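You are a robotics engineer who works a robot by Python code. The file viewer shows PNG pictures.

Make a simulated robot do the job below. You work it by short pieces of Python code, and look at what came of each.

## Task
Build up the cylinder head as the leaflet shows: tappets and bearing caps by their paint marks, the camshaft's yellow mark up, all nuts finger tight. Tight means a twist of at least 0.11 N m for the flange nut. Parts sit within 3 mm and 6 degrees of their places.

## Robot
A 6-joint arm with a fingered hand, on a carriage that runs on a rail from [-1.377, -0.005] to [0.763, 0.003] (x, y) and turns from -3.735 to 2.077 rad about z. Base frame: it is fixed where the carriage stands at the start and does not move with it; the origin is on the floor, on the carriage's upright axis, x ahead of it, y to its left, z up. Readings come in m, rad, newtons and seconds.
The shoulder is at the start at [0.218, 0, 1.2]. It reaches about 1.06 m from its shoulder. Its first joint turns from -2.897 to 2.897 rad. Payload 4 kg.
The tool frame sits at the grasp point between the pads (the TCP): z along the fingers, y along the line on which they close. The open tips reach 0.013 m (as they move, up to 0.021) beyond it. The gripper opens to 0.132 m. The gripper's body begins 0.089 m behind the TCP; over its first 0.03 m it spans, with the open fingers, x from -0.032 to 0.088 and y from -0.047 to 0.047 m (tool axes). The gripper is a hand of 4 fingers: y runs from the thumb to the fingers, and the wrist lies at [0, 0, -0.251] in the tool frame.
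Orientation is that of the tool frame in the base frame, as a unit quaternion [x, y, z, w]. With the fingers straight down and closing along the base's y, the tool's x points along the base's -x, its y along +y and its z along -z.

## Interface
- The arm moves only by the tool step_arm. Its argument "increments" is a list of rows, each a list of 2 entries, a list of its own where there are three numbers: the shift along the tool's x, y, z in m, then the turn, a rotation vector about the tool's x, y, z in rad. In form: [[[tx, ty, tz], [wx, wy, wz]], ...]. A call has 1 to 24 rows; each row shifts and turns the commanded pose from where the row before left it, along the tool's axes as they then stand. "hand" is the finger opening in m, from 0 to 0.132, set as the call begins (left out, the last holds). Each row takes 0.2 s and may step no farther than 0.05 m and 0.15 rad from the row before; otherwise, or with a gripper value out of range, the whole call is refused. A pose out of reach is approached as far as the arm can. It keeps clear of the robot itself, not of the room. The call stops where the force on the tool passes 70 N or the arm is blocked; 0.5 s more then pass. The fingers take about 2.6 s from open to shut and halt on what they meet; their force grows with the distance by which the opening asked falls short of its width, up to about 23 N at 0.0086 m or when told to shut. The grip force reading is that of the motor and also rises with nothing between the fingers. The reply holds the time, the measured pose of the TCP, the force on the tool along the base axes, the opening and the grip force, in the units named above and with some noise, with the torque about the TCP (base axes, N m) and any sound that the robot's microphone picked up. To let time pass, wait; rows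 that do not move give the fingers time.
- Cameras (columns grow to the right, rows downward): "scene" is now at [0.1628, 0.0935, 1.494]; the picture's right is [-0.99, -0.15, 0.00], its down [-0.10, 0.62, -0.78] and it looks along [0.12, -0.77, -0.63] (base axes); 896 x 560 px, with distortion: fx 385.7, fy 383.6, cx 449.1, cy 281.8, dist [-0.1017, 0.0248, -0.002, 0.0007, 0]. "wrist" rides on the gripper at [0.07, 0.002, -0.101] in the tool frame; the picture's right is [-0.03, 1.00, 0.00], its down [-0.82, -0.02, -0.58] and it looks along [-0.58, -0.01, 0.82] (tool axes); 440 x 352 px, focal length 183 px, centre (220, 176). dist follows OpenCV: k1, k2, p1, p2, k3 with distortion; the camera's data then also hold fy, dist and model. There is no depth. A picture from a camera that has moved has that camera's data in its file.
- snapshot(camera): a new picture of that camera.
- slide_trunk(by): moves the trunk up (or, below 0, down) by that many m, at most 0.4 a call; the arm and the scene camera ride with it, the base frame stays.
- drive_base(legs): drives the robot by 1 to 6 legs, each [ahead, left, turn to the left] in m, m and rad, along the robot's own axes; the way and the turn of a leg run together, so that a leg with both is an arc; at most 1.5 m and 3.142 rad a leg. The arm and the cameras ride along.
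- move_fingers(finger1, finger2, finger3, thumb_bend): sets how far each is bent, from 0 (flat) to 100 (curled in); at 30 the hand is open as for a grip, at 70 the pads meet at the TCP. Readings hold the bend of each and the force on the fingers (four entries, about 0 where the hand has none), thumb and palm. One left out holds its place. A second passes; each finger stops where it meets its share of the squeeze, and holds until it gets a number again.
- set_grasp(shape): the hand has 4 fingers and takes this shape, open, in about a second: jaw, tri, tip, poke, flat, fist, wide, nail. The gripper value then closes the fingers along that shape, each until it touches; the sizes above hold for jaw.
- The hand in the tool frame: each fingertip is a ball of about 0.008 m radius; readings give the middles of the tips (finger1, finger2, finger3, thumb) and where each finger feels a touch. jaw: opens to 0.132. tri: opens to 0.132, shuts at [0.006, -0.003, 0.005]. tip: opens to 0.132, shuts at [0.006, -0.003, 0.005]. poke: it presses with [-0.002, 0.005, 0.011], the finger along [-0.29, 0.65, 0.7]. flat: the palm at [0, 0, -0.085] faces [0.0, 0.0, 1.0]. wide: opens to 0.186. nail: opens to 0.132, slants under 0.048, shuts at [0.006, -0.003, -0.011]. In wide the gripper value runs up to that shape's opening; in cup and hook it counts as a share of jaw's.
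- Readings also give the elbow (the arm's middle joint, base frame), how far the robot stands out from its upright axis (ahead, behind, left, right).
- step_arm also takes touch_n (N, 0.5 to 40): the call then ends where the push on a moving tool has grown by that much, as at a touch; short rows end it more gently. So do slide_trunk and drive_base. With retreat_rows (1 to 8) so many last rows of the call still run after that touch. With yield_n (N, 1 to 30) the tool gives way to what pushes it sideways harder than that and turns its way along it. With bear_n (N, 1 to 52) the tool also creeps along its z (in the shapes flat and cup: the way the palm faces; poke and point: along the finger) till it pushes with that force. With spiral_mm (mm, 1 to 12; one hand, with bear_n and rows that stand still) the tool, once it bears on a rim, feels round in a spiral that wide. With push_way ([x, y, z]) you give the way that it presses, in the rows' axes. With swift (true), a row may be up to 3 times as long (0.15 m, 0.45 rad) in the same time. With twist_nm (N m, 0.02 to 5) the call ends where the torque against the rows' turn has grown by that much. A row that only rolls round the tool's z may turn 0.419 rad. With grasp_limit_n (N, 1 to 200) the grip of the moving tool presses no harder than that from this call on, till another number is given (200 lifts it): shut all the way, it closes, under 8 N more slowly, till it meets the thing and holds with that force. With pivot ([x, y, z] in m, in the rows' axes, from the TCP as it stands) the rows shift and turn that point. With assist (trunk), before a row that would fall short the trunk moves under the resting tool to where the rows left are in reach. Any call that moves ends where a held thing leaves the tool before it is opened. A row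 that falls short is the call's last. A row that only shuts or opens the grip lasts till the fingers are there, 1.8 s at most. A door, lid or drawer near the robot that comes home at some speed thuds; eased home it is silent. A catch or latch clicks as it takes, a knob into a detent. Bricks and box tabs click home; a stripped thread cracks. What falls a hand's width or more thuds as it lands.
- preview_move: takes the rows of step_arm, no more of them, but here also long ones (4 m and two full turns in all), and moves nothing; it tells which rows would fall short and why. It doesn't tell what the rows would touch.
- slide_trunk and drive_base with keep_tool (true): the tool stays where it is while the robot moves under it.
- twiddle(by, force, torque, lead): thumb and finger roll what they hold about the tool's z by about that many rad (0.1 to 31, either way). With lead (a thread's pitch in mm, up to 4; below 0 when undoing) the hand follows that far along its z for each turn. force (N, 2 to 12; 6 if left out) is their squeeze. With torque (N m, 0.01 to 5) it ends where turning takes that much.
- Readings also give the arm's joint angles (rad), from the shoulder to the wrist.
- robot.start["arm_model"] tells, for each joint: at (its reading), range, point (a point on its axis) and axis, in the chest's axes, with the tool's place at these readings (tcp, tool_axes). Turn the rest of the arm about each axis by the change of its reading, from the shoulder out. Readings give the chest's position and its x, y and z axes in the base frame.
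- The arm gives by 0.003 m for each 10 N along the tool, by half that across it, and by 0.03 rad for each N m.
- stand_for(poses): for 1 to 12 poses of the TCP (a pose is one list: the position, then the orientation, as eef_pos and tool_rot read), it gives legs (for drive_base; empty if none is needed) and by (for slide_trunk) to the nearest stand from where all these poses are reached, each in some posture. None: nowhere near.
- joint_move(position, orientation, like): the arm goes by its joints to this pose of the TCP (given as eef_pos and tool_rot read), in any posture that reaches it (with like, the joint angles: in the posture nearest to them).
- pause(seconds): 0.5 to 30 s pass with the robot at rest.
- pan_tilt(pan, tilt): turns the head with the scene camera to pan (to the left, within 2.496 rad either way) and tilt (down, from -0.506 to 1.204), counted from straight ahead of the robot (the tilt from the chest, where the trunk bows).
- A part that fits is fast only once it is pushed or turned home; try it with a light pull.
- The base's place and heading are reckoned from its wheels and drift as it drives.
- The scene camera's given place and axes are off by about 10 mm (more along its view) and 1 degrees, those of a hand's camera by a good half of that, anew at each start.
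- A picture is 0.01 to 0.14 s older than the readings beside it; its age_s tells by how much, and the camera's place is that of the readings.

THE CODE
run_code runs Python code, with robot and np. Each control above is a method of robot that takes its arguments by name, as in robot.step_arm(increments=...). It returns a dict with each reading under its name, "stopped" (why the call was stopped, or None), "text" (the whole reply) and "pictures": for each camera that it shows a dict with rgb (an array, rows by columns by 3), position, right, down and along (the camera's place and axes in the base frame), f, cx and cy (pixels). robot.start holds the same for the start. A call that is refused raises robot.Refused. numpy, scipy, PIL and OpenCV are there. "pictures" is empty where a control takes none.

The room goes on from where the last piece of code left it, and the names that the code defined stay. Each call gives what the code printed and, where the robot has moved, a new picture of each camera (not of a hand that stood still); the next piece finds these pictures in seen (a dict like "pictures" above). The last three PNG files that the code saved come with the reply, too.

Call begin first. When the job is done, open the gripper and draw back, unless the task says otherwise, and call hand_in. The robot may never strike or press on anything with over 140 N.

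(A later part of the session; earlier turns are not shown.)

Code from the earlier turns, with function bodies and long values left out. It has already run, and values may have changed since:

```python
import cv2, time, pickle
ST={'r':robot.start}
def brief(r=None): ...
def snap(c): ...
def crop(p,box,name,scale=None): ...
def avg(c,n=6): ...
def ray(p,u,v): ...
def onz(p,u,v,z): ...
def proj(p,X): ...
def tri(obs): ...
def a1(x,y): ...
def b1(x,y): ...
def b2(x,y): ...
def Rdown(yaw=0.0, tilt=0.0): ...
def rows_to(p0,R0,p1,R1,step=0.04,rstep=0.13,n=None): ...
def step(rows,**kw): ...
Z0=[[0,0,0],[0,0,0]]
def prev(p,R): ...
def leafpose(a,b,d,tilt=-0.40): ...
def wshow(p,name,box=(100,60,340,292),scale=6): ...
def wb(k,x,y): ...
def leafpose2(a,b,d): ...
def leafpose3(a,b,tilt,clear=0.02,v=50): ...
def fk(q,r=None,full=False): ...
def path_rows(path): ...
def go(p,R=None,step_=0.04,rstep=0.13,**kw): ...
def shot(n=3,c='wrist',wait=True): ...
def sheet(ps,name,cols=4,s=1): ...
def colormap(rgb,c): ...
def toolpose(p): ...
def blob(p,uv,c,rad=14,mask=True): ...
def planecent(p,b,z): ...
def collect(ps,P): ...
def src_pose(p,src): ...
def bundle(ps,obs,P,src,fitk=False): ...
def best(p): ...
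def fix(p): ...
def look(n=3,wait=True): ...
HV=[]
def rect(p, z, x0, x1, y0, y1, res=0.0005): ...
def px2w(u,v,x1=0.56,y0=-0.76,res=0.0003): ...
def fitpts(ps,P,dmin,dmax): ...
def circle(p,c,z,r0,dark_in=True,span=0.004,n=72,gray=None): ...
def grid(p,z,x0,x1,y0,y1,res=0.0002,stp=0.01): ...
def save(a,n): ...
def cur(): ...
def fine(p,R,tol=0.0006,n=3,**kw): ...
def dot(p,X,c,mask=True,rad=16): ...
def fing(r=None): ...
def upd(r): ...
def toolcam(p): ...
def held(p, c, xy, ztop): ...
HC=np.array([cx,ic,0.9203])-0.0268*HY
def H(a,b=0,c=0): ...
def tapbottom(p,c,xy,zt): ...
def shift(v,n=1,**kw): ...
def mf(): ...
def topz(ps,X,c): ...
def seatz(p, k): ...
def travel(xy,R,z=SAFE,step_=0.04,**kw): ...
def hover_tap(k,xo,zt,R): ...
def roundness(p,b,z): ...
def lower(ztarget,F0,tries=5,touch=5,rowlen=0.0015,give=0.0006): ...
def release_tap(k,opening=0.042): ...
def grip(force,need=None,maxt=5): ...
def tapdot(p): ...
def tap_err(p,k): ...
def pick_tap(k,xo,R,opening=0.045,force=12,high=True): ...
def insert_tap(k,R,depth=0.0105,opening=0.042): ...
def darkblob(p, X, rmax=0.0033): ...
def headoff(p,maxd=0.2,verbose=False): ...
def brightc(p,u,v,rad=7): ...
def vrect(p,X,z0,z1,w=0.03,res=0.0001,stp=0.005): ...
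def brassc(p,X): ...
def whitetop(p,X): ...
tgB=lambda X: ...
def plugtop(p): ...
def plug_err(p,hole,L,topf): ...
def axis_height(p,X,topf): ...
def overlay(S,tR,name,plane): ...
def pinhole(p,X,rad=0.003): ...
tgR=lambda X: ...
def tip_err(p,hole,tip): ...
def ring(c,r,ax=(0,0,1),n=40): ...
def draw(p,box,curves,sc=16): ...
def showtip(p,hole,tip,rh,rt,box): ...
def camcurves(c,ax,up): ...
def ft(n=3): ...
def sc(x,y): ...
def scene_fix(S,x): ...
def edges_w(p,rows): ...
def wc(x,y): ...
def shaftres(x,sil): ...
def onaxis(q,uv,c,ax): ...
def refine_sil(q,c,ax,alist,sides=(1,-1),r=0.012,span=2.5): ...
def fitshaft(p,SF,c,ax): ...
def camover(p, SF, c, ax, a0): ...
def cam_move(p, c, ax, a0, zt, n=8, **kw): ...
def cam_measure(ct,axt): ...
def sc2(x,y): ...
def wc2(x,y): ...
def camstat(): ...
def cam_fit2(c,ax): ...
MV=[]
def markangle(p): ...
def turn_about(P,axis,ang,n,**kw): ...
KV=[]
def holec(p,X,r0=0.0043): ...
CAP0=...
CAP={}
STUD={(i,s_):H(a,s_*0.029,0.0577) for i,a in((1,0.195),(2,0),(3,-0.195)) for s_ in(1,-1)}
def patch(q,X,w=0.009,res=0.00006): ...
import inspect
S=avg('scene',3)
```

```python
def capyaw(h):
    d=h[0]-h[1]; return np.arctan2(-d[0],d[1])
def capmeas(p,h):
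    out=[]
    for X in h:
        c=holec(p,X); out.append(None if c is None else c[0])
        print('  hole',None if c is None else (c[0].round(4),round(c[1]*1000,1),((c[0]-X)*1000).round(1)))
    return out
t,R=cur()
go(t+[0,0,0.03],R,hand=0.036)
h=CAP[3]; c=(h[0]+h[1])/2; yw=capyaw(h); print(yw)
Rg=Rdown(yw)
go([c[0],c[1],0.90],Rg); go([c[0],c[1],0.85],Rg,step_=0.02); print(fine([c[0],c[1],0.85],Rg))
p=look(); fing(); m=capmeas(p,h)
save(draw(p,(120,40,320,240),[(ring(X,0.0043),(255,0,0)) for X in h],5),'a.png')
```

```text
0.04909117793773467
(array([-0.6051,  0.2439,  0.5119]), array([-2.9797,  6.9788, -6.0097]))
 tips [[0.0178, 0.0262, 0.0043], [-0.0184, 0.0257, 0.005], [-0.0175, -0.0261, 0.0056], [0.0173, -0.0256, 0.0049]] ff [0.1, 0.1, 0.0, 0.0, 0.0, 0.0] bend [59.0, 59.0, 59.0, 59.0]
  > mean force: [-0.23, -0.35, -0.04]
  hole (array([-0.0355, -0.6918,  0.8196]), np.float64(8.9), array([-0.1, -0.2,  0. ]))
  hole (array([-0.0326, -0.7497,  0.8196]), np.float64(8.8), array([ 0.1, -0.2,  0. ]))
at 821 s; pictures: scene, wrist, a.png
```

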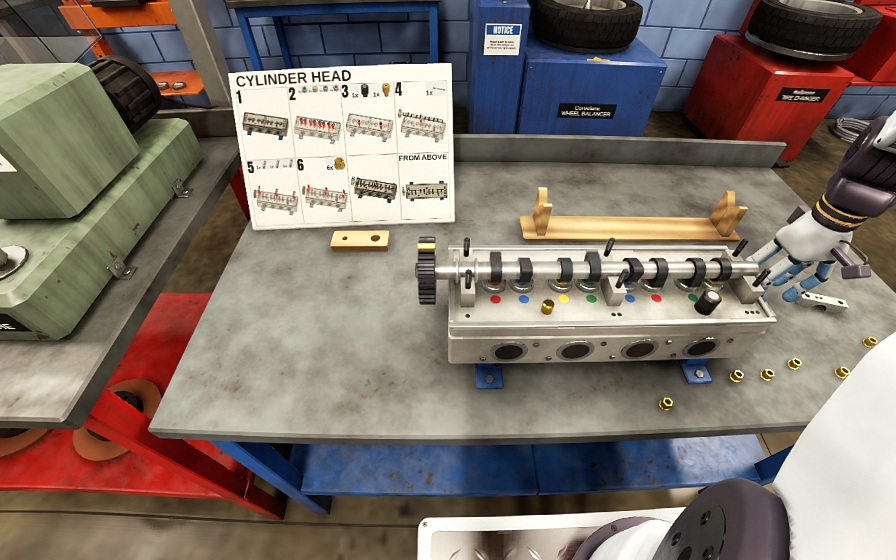

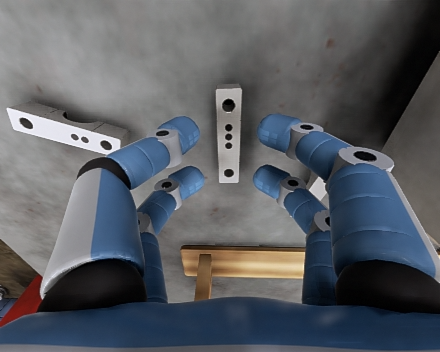

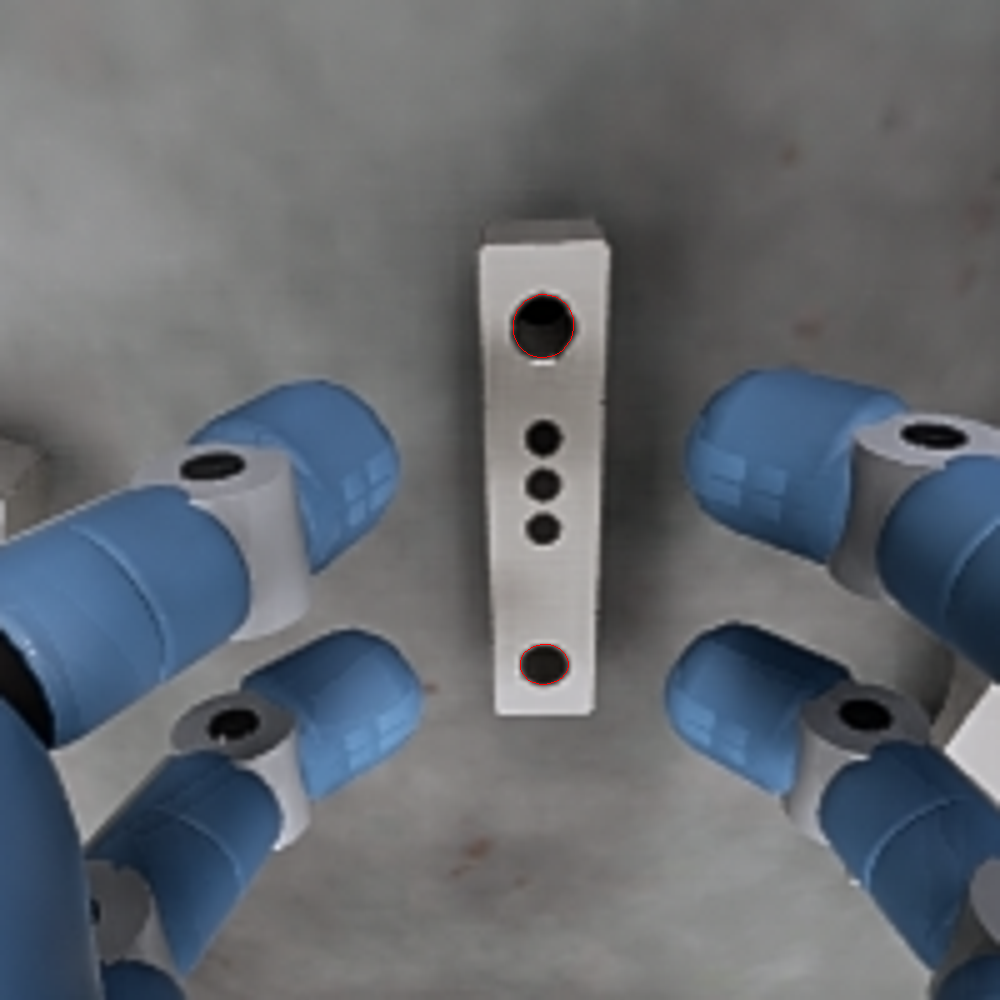

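```python
h=m; c=(h[0]+h[1])/2; Rg=Rdown(capyaw(h))
F0=mf()
go([c[0],c[1],0.828],Rg,step_=0.01); print(fine([c[0],c[1],0.828],Rg))
go([c[0],c[1],0.8195],Rg,step_=0.004,touch_n=5); print(fine([c[0],c[1],0.8195],Rg,touch_n=5)); print(mf()-F0)
p0=look(); m0=capmeas(p0,h)
grip(10); fing(); print(mf()-F0)
p1=look(); m1=capmeas(p1,h)
def intool(p,X): return p['R'].T@(X-p['t'])
print([intool(p1,X) for X in m1 if X is not None])
shift([0,0,0.03],5); fing(); print(mf()-F0)
p2=look()
sheet([p0,p1,p2],'a.png',3,1.4)
```

```text
(array([ 0.1212, -0.2279,  0.4968]), array([-1.1467, -1.5129, -0.4225]))
(array([ 0.242 ,  0.1781, -0.3249]), array([-0.0312, -2.5114, -0.4358]))
[ 0.12 -0.25  0.14]
  hole (array([-0.035 , -0.6914,  0.8196]), np.float64(8.9), array([0.5, 0.4, 0. ]))
  hole (array([-0.0323, -0.7494,  0.8196]), np.float64(8.8), array([0.2, 0.4, 0. ]))
 tips [[0.0174, 0.0134, 0.0062], [-0.0183, 0.0149, 0.0054], [-0.0176, -0.0141, 0.0054], [0.0178, -0.0149, 0.0048]] ff [9.8, 9.2, 9.4, 0.0, 9.7, 0.0] bend [66.0, 66.0, 66.0, 66.0]
  > mean force: [0.03, 0.23, -0.25]
  > touch: [[0.0181, 0.0088, 0.0057], [-0.0182, 0.0088, 0.005], [-0.0176, -0.0089, 0.0053], [0.0189, -0.0092, 0.0047]]
[-0.27 -0.02 -0.02]
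  hole (array([-0.0358, -0.6918,  0.8196]), np.float64(9.0), array([-0.2,  0. ,  0. ]))
  hole (array([-0.0319, -0.75  ,  0.8196]), np.float64(8.8), array([ 0.6, -0.3,  0. ]))
[array([ 0.0287, -0.0006, -0.0003]), array([-0.0296,  0.0003, -0.0004])]
 tips [[0.0174, 0.0134, 0.0062], [-0.0183, 0.0149, 0.0054], [-0.0176, -0.0141, 0.0054], [0.0178, -0.0149, 0.0048]] ff [9.8, 9.2, 9.4, 0.1, 9.8, 0.0] bend [66.0, 66.0, 66.0, 66.0]
  > touch: [[0.0183, 0.0084, 0.0061], [-0.019, 0.0093, 0.0047], [-0.0185, -0.0085, 0.005], [0.0186, -0.009, 0.0046]]
  > joints allow a turn about the tool's z of: [5.236, -0.698]
[-0.04 -0.21 -0.3 ]
at 832 s; pictures: scene, wrist, a.png
```

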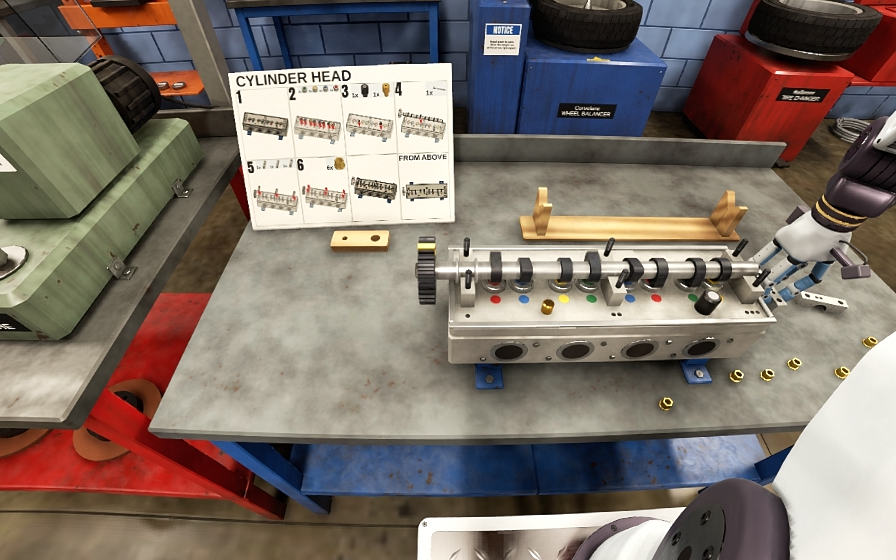

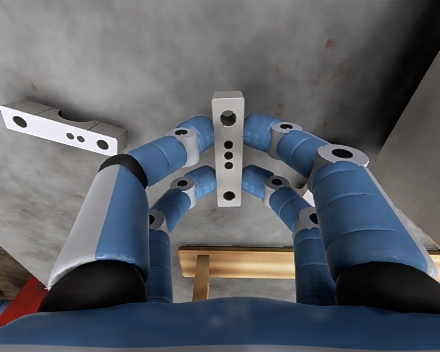

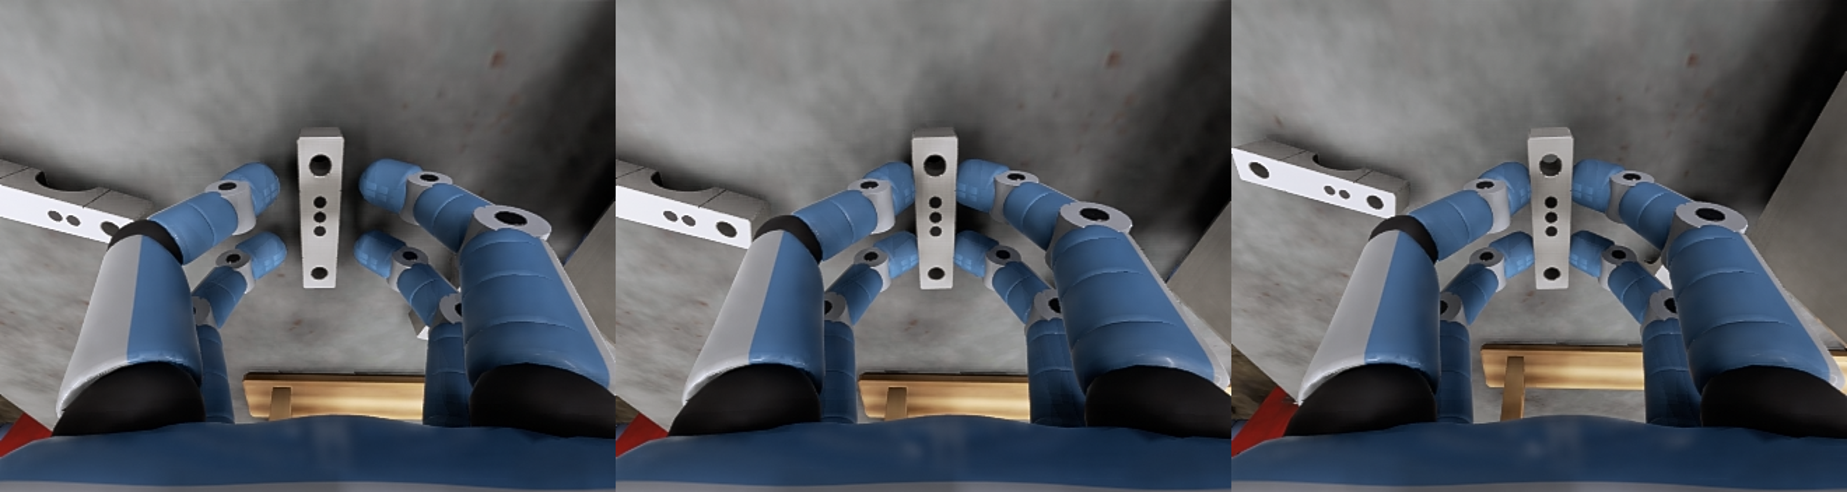

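```python
HT=[intool(p1,X) for X in m1]
def held_holes(p,HT):
    out=[]
    for x in HT:
        X=p['t']+p['R']@x; c=holec(p,X); out.append(x if c is None else intool(p,c[0]))
        if c is None: print('  hole not seen')
    return out
def cap_pose(k,HT,ztop,yaw0,e=np.zeros(3)):
    # tool pose that puts held holes over studs k
    A,B=STUD[(k,1)]+e,STUD[(k,-1)]+e
    R=Rdown(yaw0); d=R@(HT[0]-HT[1]); D=A-B
    a=np.arctan2(d[0]*D[1]-d[1]*D[0],d[:2]@D[:2]); R=Rdown(yaw0+a)
    c=(A+B)/2; c[2]=ztop
    return c-R@((HT[0]+HT[1])/2),R
def cap_check(p,k,HT,zb=0.020):
    e=headoff(p,0.25); 
    if e is None: e=np.zeros(3); print('no mark')
    out=[]
    for x,s in zip(HT,(1,-1)):
        X=p['t']+p['R']@(x+[0,0,zb]); out.append(STUD[(k,s)]+e-X)
    print('  e',(e*1000).round(1),'stud - hole bottom',(np.array(out)*1000).round(1).tolist()); return e,np.array(out)
P,R=cap_pose(3,HT,1.03,0)
travel(P[:2],R,z=1.03,step_=0.03); print(fine(P,R))
p=look(); HT2=held_holes(p,HT); print(HT,HT2); e,err=cap_check(p,3,HT2)
P,R=cap_pose(3,HT2,1.004,0,e); go(P,R,step_=0.01); print(fine(P,R))
p=look(); HT2=held_holes(p,HT); print(HT2); e,err=cap_check(p,3,HT2)
cv=[(ring(STUD[(3,s)]+e,0.003),(0,255,0)) for s in (1,-1)]+[(ring(p['t']+p['R']@x,0.0044),(255,0,0)) for x in HT2]+[(ring(p['t']+p['R']@(x+[0,0,0.02]),0.0044),(255,255,0)) for x in HT2]
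save(draw(p,(150,50,310,230),cv,6),'a.png')
```

```text
(array([-1.1062, -0.3056,  1.3231]), array([-1.8398,  1.4181, -6.7502]))
[array([ 0.0287, -0.0006, -0.0003]), array([-0.0296,  0.0003, -0.0004])] [array([ 0.0288, -0.0006, -0.0003]), array([-0.03  , -0.0001, -0.0004])]
  e [-0.3  0.4 -0. ] stud - hole bottom [[0.6, 0.4, -32.8], [1.3, 1.2, -32.8]]
(array([0.3907, 0.9573, 0.2646]), array([ 0.1474, -0.0688, -2.1959]))
[array([ 0.0288, -0.0006, -0.0003]), array([-0.0299, -0.0001, -0.0004])]
  e [ 0.2  0.5 -0. ] stud - hole bottom [[-0.6, -1.2, -5.8], [-0.5, -0.5, -5.8]]
at 841 s; pictures: scene, wrist, a.png
```

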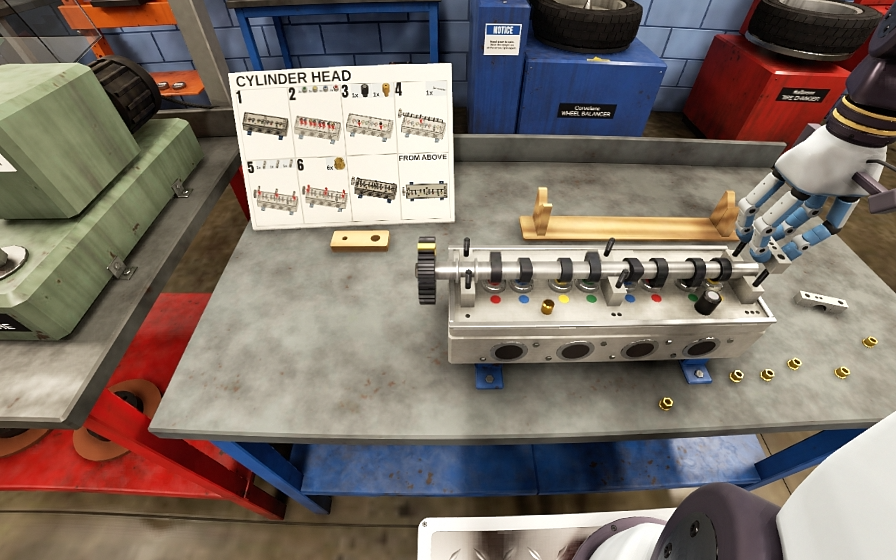

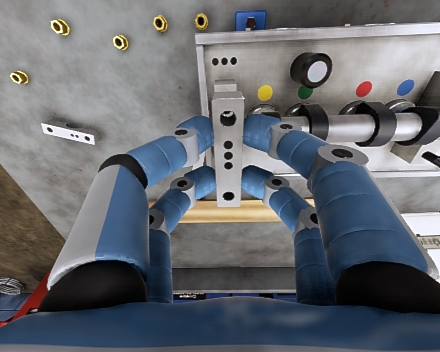

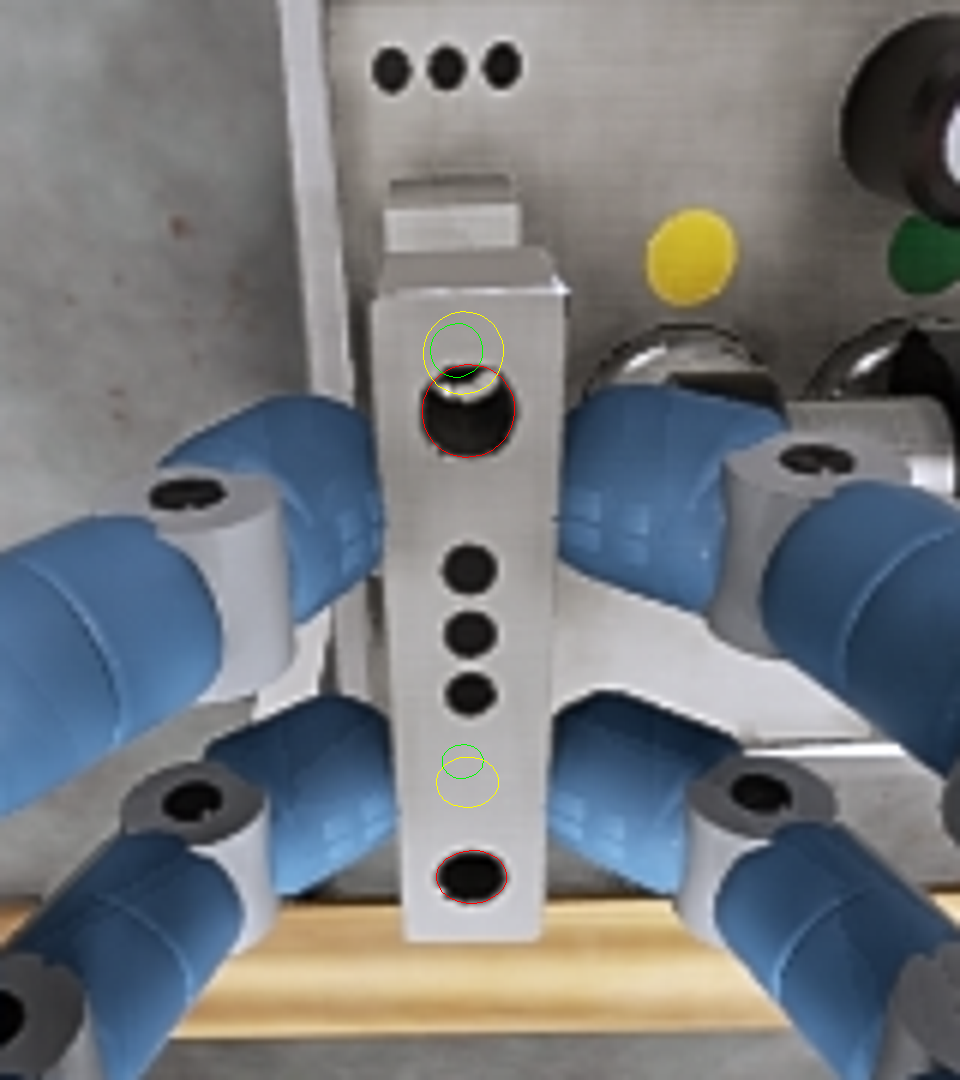

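```python
F0=mf()
shift([-0.0005,-0.001,-0.003],1)
p=look(); e,err=cap_check(p,3,HT2)
if np.abs(err.mean(0)[:2]).max()>0.0006:
    shift([*err.mean(0)[:2],-0.0005]); p=look(); e,err=cap_check(p,3,HT2)
ok=lower(0.990,F0,touch=4); print(ok); fing()
p=look(); e,err=cap_check(p,3,HT2); print(held_holes(p,HT))
if ok: ok=lower(0.976,F0,touch=4); print(ok); fing()
p=look(); crop(p,(130,40,330,240),'a.png',5)
```

```text
e [ 0.1  0.1 -0. ] stud - hole bottom [[0.5, 0.1, -3.3], [0.6, 0.8, -3.4]]
  low [ 0.0997 -0.6689  0.9893] F [-0.09 -0.05  0.08] T [0.02, 0.01, 0.01] 
True
 tips [[0.0174, 0.0134, 0.0062], [-0.0177, 0.0138, 0.0042], [-0.0176, -0.0141, 0.0054], [0.0178, -0.0149, 0.0048]] ff [9.8, 9.3, 9.3, 0.0, 9.9, 0.0] bend [66.0, 66.0, 66.0, 66.0]
  > mean force: [0.04, -0.03, -0.57]
  > touch: [[0.0177, 0.0089, 0.0061], [-0.0181, 0.009, 0.004], [-0.0179, -0.0095, 0.0053], [0.0192, -0.0092, 0.0058]]
  e [-0.2  0.2  0. ] stud - hole bottom [[0.6, 0.4, 7.7], [0.7, 1.1, 7.6]]
[array([ 0.0287, -0.0006, -0.0003]), array([-0.03  ,  0.0001, -0.0004])]
  low [ 0.1001 -0.6687  0.9765] F [-0.11 -0.14 -0.1 ] T [0.0, 0.0, 0.03] 
True
 tips [[0.0174, 0.0134, 0.0062], [-0.0177, 0.0138, 0.0042], [-0.0176, -0.0141, 0.0054], [0.0178, -0.0149, 0.0048]] ff [9.7, 9.3, 9.4, 0.0, 9.9, 0.0] bend [66.0, 66.0, 66.0, 66.0]
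  > mean force: [0.02, -0.12, -0.75]
  > touch: [[0.0178, 0.0091, 0.0055], [-0.0184, 0.0094, 0.0053], [-0.0186, -0.009, 0.0055], [0.0189, -0.0087, 0.0051]]
at 850 s; pictures: scene, wrist, a.png
```

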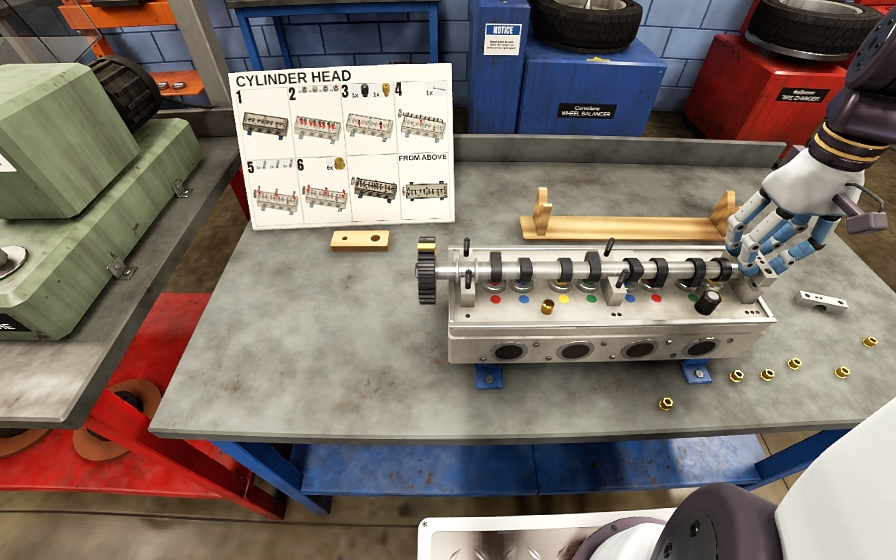

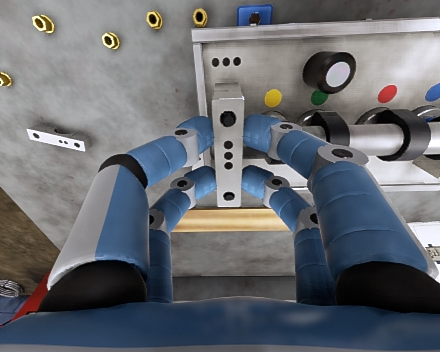

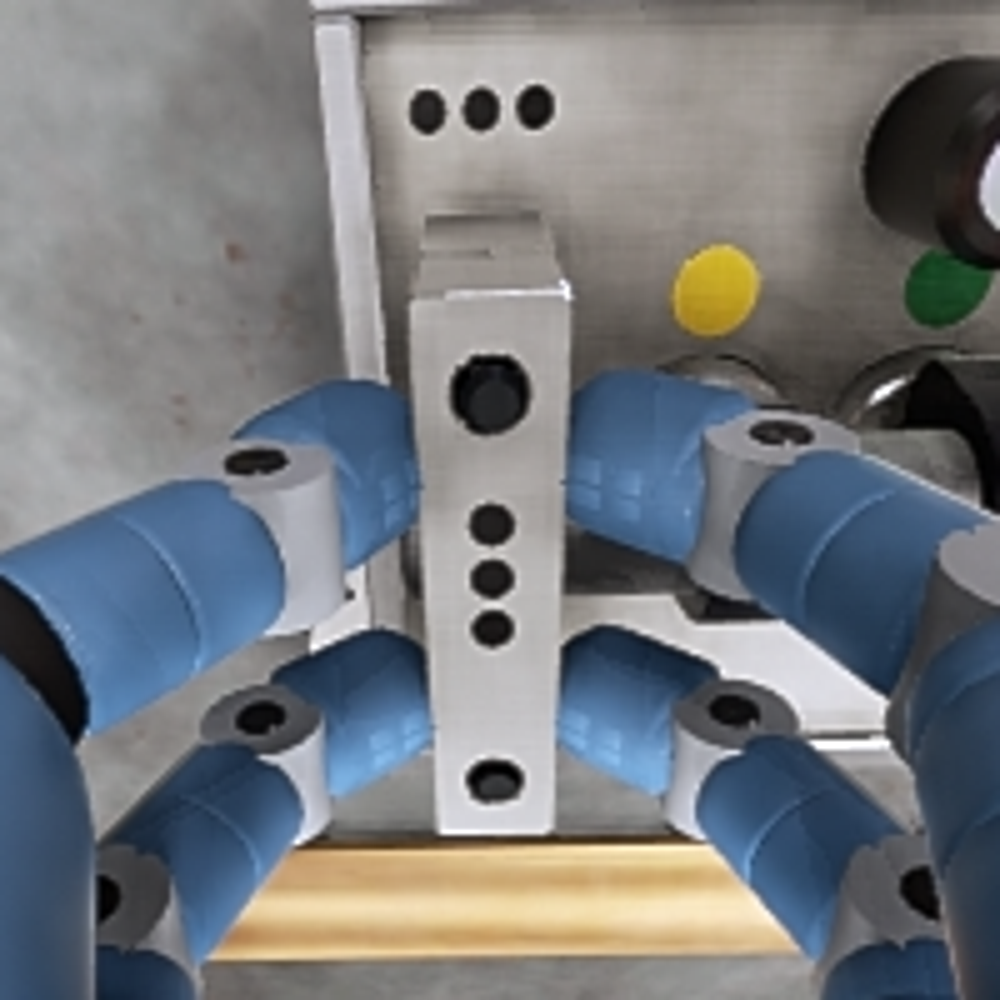

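```python
ok=lower(0.9705,F0,tries=1,touch=2.5,rowlen=0.001); fing()
if ok: ok=lower(0.9665,F0,tries=1,touch=2.5,rowlen=0.0007); fing()
p=look(); crop(p,(130,40,330,240),'a.png',5); print(cur()[0],mf()-F0)
```

```text
low [ 0.1012 -0.6686  0.9703] F [-0.12 -0.39 -0.04] T [-0.01, 0.01, 0.0] 
 tips [[0.0174, 0.0134, 0.0062], [-0.0177, 0.0138, 0.0042], [-0.0176, -0.0141, 0.0054], [0.0178, -0.0149, 0.0048]] ff [9.9, 9.2, 9.4, 0.0, 9.9, 0.1] bend [66.0, 66.0, 66.0, 66.0]
  > mean force: [0.01, -0.37, -0.69]
  > touch: [[0.0186, 0.0089, 0.0064], [-0.0176, 0.0094, 0.006], [-0.0184, -0.009, 0.0054], [0.0194, -0.0088, 0.0054]]
  low [ 0.1005 -0.6691  0.9668] F [-0.13 -0.31  1.25] T [0.02, 0.03, 0.03] stop
 tips [[0.0183, 0.0137, 0.0059], [-0.0177, 0.0138, 0.0042], [-0.0176, -0.0141, 0.0054], [0.0178, -0.0149, 0.0048]] ff [10.4, 9.2, 9.3, 0.1, 10.5, 0.0] bend [66.0, 66.0, 66.0, 66.0]
  > mean force: [0.0, -0.29, 0.6]
  > touch: [[0.0186, 0.0085, 0.0049], [-0.0183, 0.0088, 0.0049], [-0.0188, -0.0088, 0.0049], [0.0183, -0.0093, 0.004]]
[ 0.1005 -0.6691  0.9668] [-0.29 -0.44  0.97]
at 857 s; pictures: scene, wrist, a.png
```

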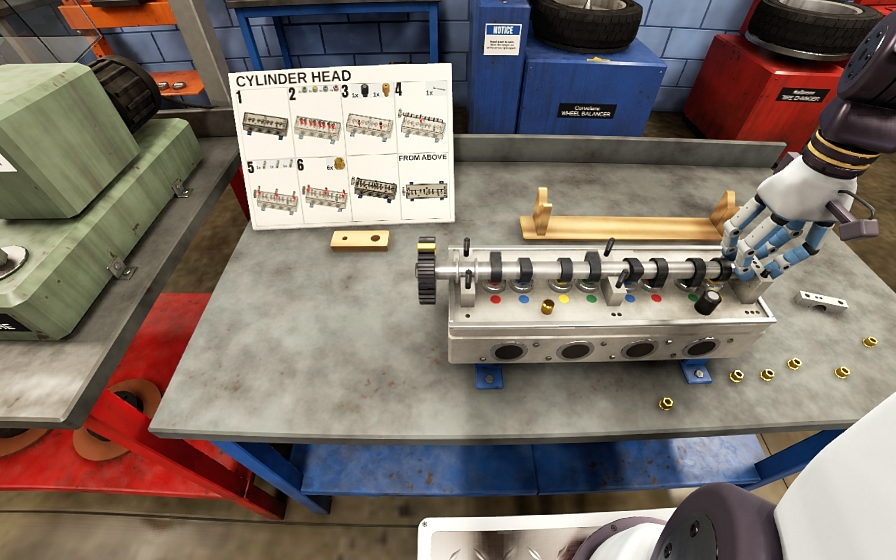

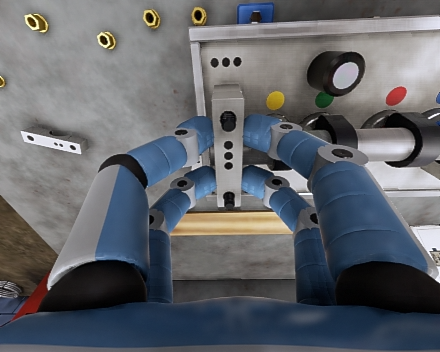

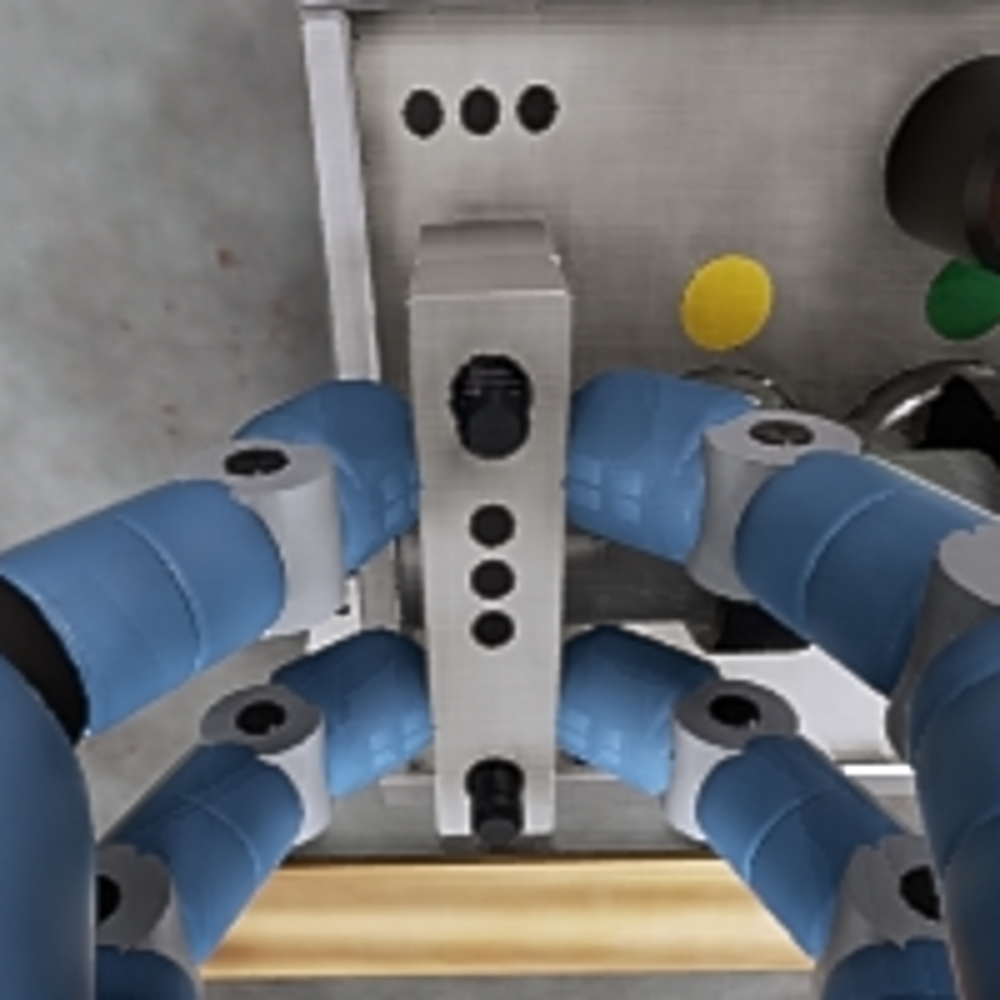

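```python
step([Z0,Z0,Z0],hand=0.023); fing(); print(mf()-F0)
shift([0,0,0.03],5,touch_n=6); step([Z0],hand=0.036)
pc3=look(); 
e=headoff(pc3,0.25); print(e)
def capbox(k,e,zt=0.9675):
    a={1:0.195,2:0,3:-0.195}[k]; z=zt-HC[2]
    return [H(a+u,v,z)+e for u,v in [(-.009,-.04),(.009,-.04),(.009,.04),(-.009,.04),(-.009,-.04)]]
save(draw(pc3,(150,50,310,230),[(capbox(3,e),(255,0,0))]+[(ring(STUD[(3,s)]+e,0.003),(0,255,0)) for s in (1,-1)],6),'a.png')
h=CAP[2]; c=(h[0]+h[1])/2; yw=capyaw(h); print(yw)
Rg=Rdown(yw)
travel(c[:2],Rg,z=1.02); go([c[0],c[1],0.88],Rg); go([c[0],c[1],0.85],Rg,step_=0.02); print(fine([c[0],c[1],0.85],Rg)); print(ST['r']['joint angles'])
p=look(); m=capmeas(p,h)
save(draw(p,(120,40,320,240),[(ring(X,0.0043),(255,0,0)) for X in h],4),'b.png')
```

```text
tips [[0.0181, 0.0198, 0.0065], [-0.0178, 0.0197, 0.0051], [-0.018, -0.0185, 0.0064], [0.0177, -0.0188, 0.0049]] ff [0.0, 0.0, 0.0, 0.0, 0.0, 0.1] bend [63.0, 63.0, 63.0, 63.0]
  > mean force: [0.24, -0.07, 0.34]
  > joints allow a turn about the tool's z of: [5.061, -0.873]
[-0.14 -0.11  0.52]
[-0.0001  0.0003 -0.    ]
-1.863906250766066
(array([ 0.6685, -0.5944,  0.4563]), array([-2.5322, -0.9441, -5.84  ]))
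[0.867, 0.805, 0.0, 1.473, 0.003, 0.862, -0.562]
  hole (array([-0.1339, -0.7249,  0.8196]), np.float64(8.9), array([-0. ,  0.2,  0. ]))
  hole (array([-0.1898, -0.708 ,  0.8193]), np.float64(8.8), array([-0.4,  0.4,  0. ]))
at 870 s; pictures: scene, wrist, a.png, b.png
```

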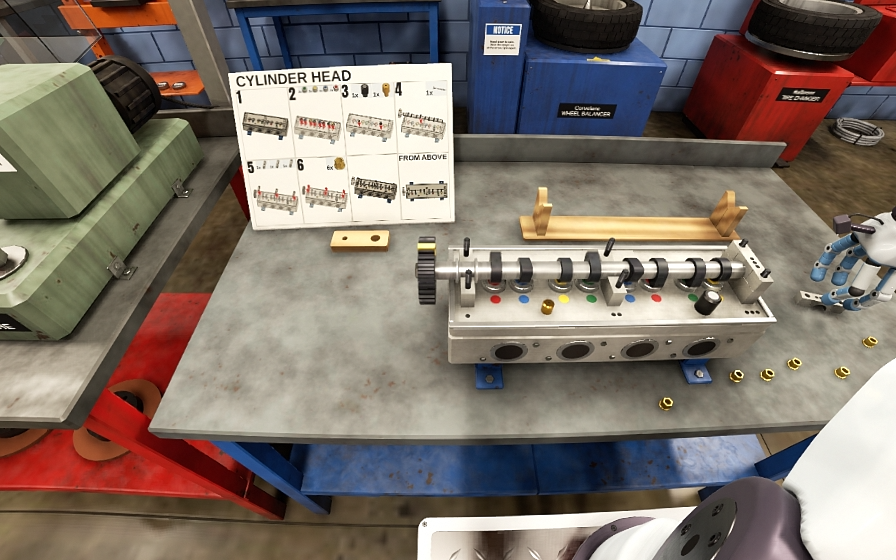

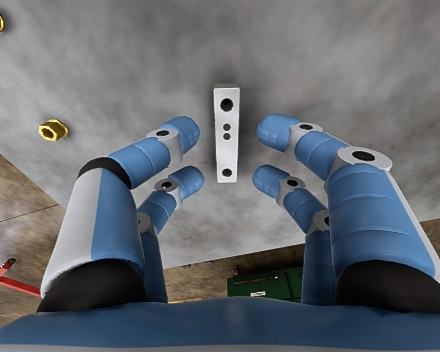

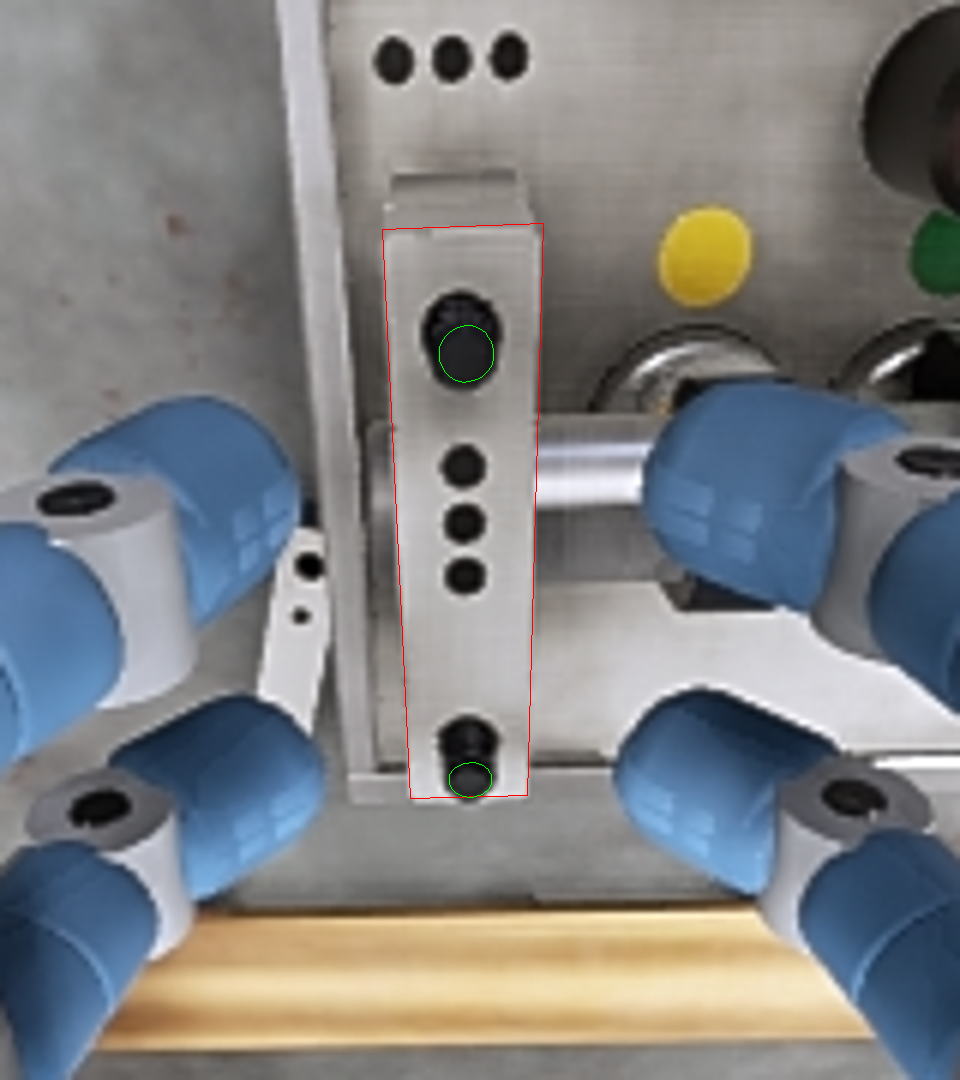

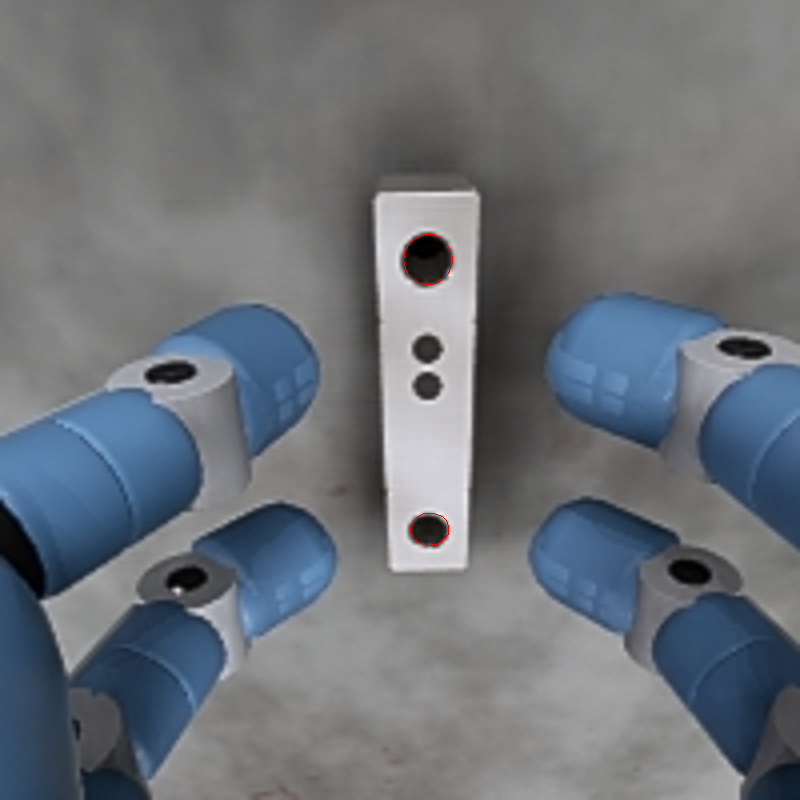

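```python
def cap_pick(h,Rg,c,zt=0.821):
    F0=mf()
    go([c[0],c[1],0.829],Rg,step_=0.01,touch_n=5); print(fine([c[0],c[1],0.829],Rg,touch_n=5))
    go([c[0],c[1],zt],Rg,step_=0.004,touch_n=5); print(fine([c[0],c[1],zt],Rg,touch_n=5)); print(mf()-F0)
    grip(10); fing(); print(mf()-F0)
    p1=look(); m1=capmeas(p1,h)
    HT=[intool(p1,X if X is not None else Y) for X,Y in zip(m1,h)]; print(HT)
    return HT,p1
h=m; c=(h[0]+h[1])/2; Rg=Rdown(capyaw(h))
HT,p1=cap_pick(h,Rg,c)
shift([0,0,0.03],5); p2=look(); print(held_holes(p2,HT))
P,R=cap_pose(2,HT,1.03,0)
t,Rc=cur(); go([t[0],t[1],1.03],Rc,step_=0.025); go(P,R,step_=0.03,rstep=0.12); print(fine(P,R))
p=look(); HT2=held_holes(p,HT); print(HT,HT2); e,err=cap_check(p,2,HT2)
P,R=cap_pose(2,HT2,1.003,0,e); go(P,R,step_=0.01); print(fine(P,R))
p=look(); HT2=held_holes(p,HT); print(HT2); e,err=cap_check(p,2,HT2)
cv=[(ring(STUD[(2,s)]+e,0.003),(0,255,0)) for s in (1,-1)]+[(ring(p['t']+p['R']@x,0.0044),(255,0,0)) for x in HT2]+[(ring(p['t']+p['R']@(x+[0,0,0.02]),0.0044),(255,255,0)) for x in HT2]
save(draw(p,(150,50,310,230),cv,6),'a.png')
```

```text
(array([0.0267, 0.1586, 0.1185]), array([ 5.0114, -7.4208,  2.1703]))
(array([ 0.6514,  0.5766, -0.3394]), array([2.9588, 1.548 , 0.5627]))
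[ 0.55 -0.33 -0.26]
 tips [[0.0181, 0.0129, 0.0052], [-0.0189, 0.014, 0.0049], [-0.0176, -0.0136, 0.0046], [0.0181, -0.0152, 0.0044]] ff [8.9, 8.8, 9.2, 0.1, 8.4, 0.1] bend [67.0, 66.0, 66.0, 65.0]
  > mean force: [-0.07, 0.13, -0.05]
  > touch: [[0.0179, 0.0083, 0.0045], [-0.0188, 0.0091, 0.0049], [-0.0176, -0.0098, 0.005], [0.0196, -0.0098, 0.0051]]
[ 0.   -0.03 -0.47]
  hole (array([-0.1329, -0.7224,  0.8196]), np.float64(9.0), array([0.9, 2.5, 0. ]))
  hole (array([-0.1898, -0.7072,  0.8193]), np.float64(9.0), array([0. , 0.8, 0. ]))
[array([ 0.0285, -0.0017,  0.0001]), array([-0.0303,  0.0002,  0.0006])]
[array([ 0.0286, -0.0017,  0.0001]), array([-0.0303,  0.0002,  0.0006])]
(array([-0.344 , -0.6131,  0.1084]), array([-3.1942,  0.1945,  1.7666]))
[array([ 0.0285, -0.0017,  0.0001]), array([-0.0303,  0.0002,  0.0006])] [array([ 0.0286, -0.001 ,  0.0001]), array([-0.0307,  0.0004,  0.0006])]
  e [ 0.2 -0.  -0. ] stud - hole bottom [[-0.2, 0.2, -32.5], [0.2, 1.6, -32.3]]
(array([ 0.3085, -0.4828, -0.1997]), array([-0.5376,  0.7178,  2.7058]))
[array([ 0.0287, -0.001 ,  0.0001]), array([-0.0307,  0.0004,  0.0006])]
  e [-0.2  0.2 -0. ] stud - hole bottom [[-1.2, 0.4, -4.6], [-1.4, 1.8, -4.1]]
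at 894 s; pictures: scene, wrist, a.png
```

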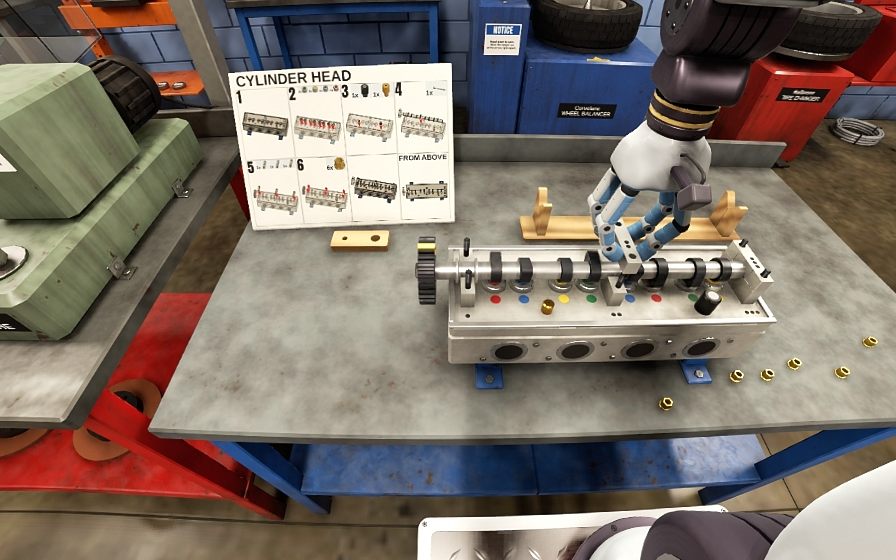

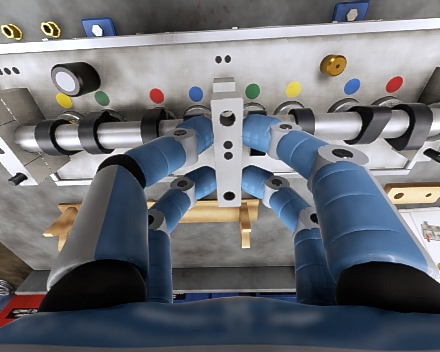

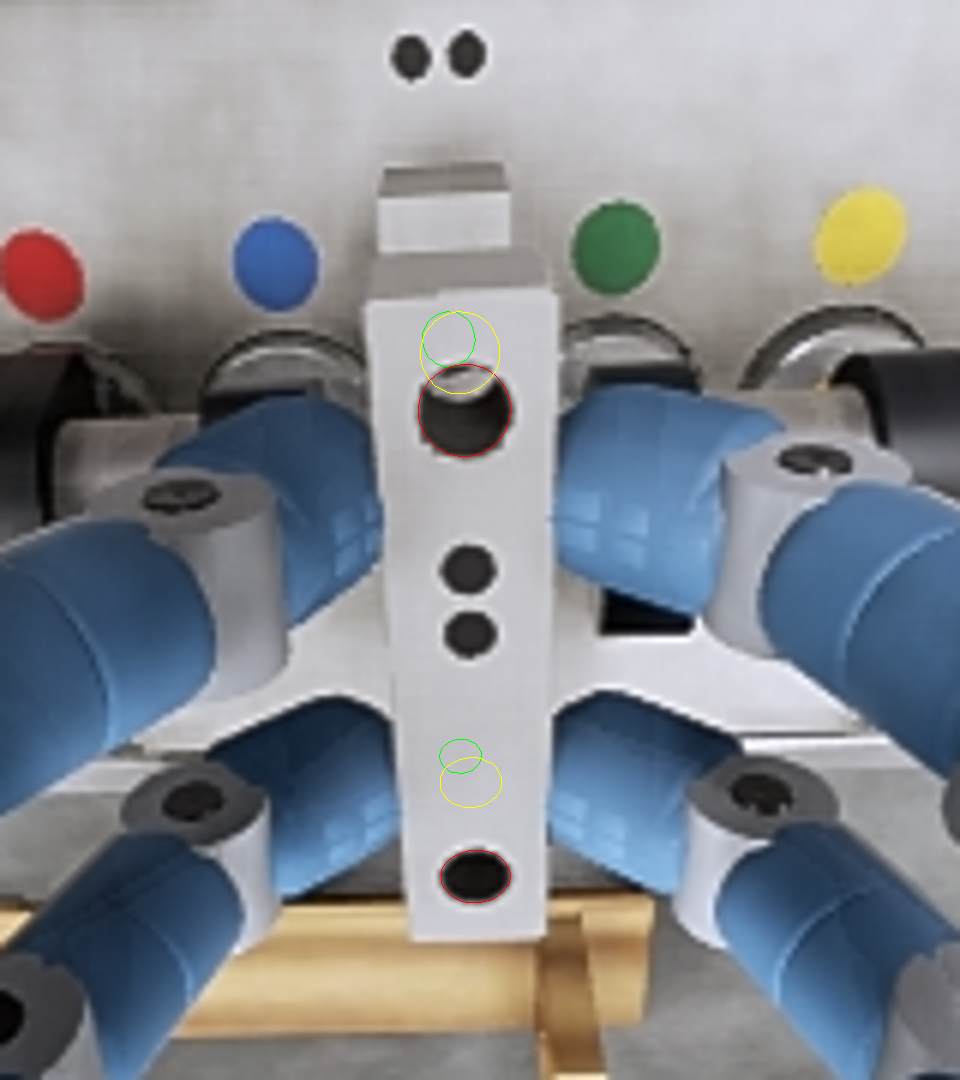

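```python
HT2=[np.array([0.0290,-0.0010,-0.0008]),np.array([-0.0291,0.0004,-0.0008])]
F0=mf()
shift([-0.0012,0.0004,-0.002],1)
p=look(); e,err=cap_check(p,2,HT2)
for i in range(2):
    if np.abs(err.mean(0)[:2]).max()>0.0006:
        shift([*err.mean(0)[:2],0.0]); p=look(); e,err=cap_check(p,2,HT2)
ok=lower(0.989,F0,touch=3); print(ok); fing()
if ok: ok=lower(0.978,F0,touch=2.5,tries=1,rowlen=0.001); print(ok); fing()
p=look(); crop(p,(130,40,330,240),'a.png',5); S=avg('scene',3); crop(S,(540,200,720,340),'b.png',6)
```

```text
e [ 0.1  0.1 -0. ] stud - hole bottom [[0.2, -0.6, -4.7], [-0.0, -0.5, -4.8]]
  low [ 0.2952 -0.6672  0.9881] F [ 0.01 -0.2  -0.39] T [0.01, -0.01, 0.01] 
True
 tips [[0.0178, 0.0125, 0.0049], [-0.0181, 0.0136, 0.0042], [-0.0176, -0.0136, 0.0046], [0.0181, -0.0152, 0.0044]] ff [9.3, 8.5, 8.7, 0.0, 9.0, 0.0] bend [67.0, 66.0, 66.0, 65.0]
  > mean force: [0.23, -0.09, -0.87]
  > touch: [[0.0185, 0.0077, 0.005], [-0.0185, 0.009, 0.0054], [-0.0182, -0.0089, 0.0055], [0.0186, -0.0113, 0.0051]]
  low [ 0.2952 -0.6681  0.9782] F [ 0.11 -0.85 -0.19] T [0.01, 0.02, -0.03] 
True
 tips [[0.0178, 0.0125, 0.0049], [-0.0181, 0.0136, 0.0042], [-0.0176, -0.0136, 0.0046], [0.0181, -0.0152, 0.0044]] ff [9.5, 8.6, 8.7, 0.0, 8.9, 0.0] bend [67.0, 66.0, 66.0, 65.0]
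  > mean force: [0.33, -0.74, -0.67]
  > touch: [[0.0184, 0.0085, 0.0051], [-0.0186, 0.0089, 0.0049], [-0.0178, -0.0089, 0.005], [0.0191, -0.01, 0.005]]
at 903 s; pictures: scene, wrist, a.png, b.png
```

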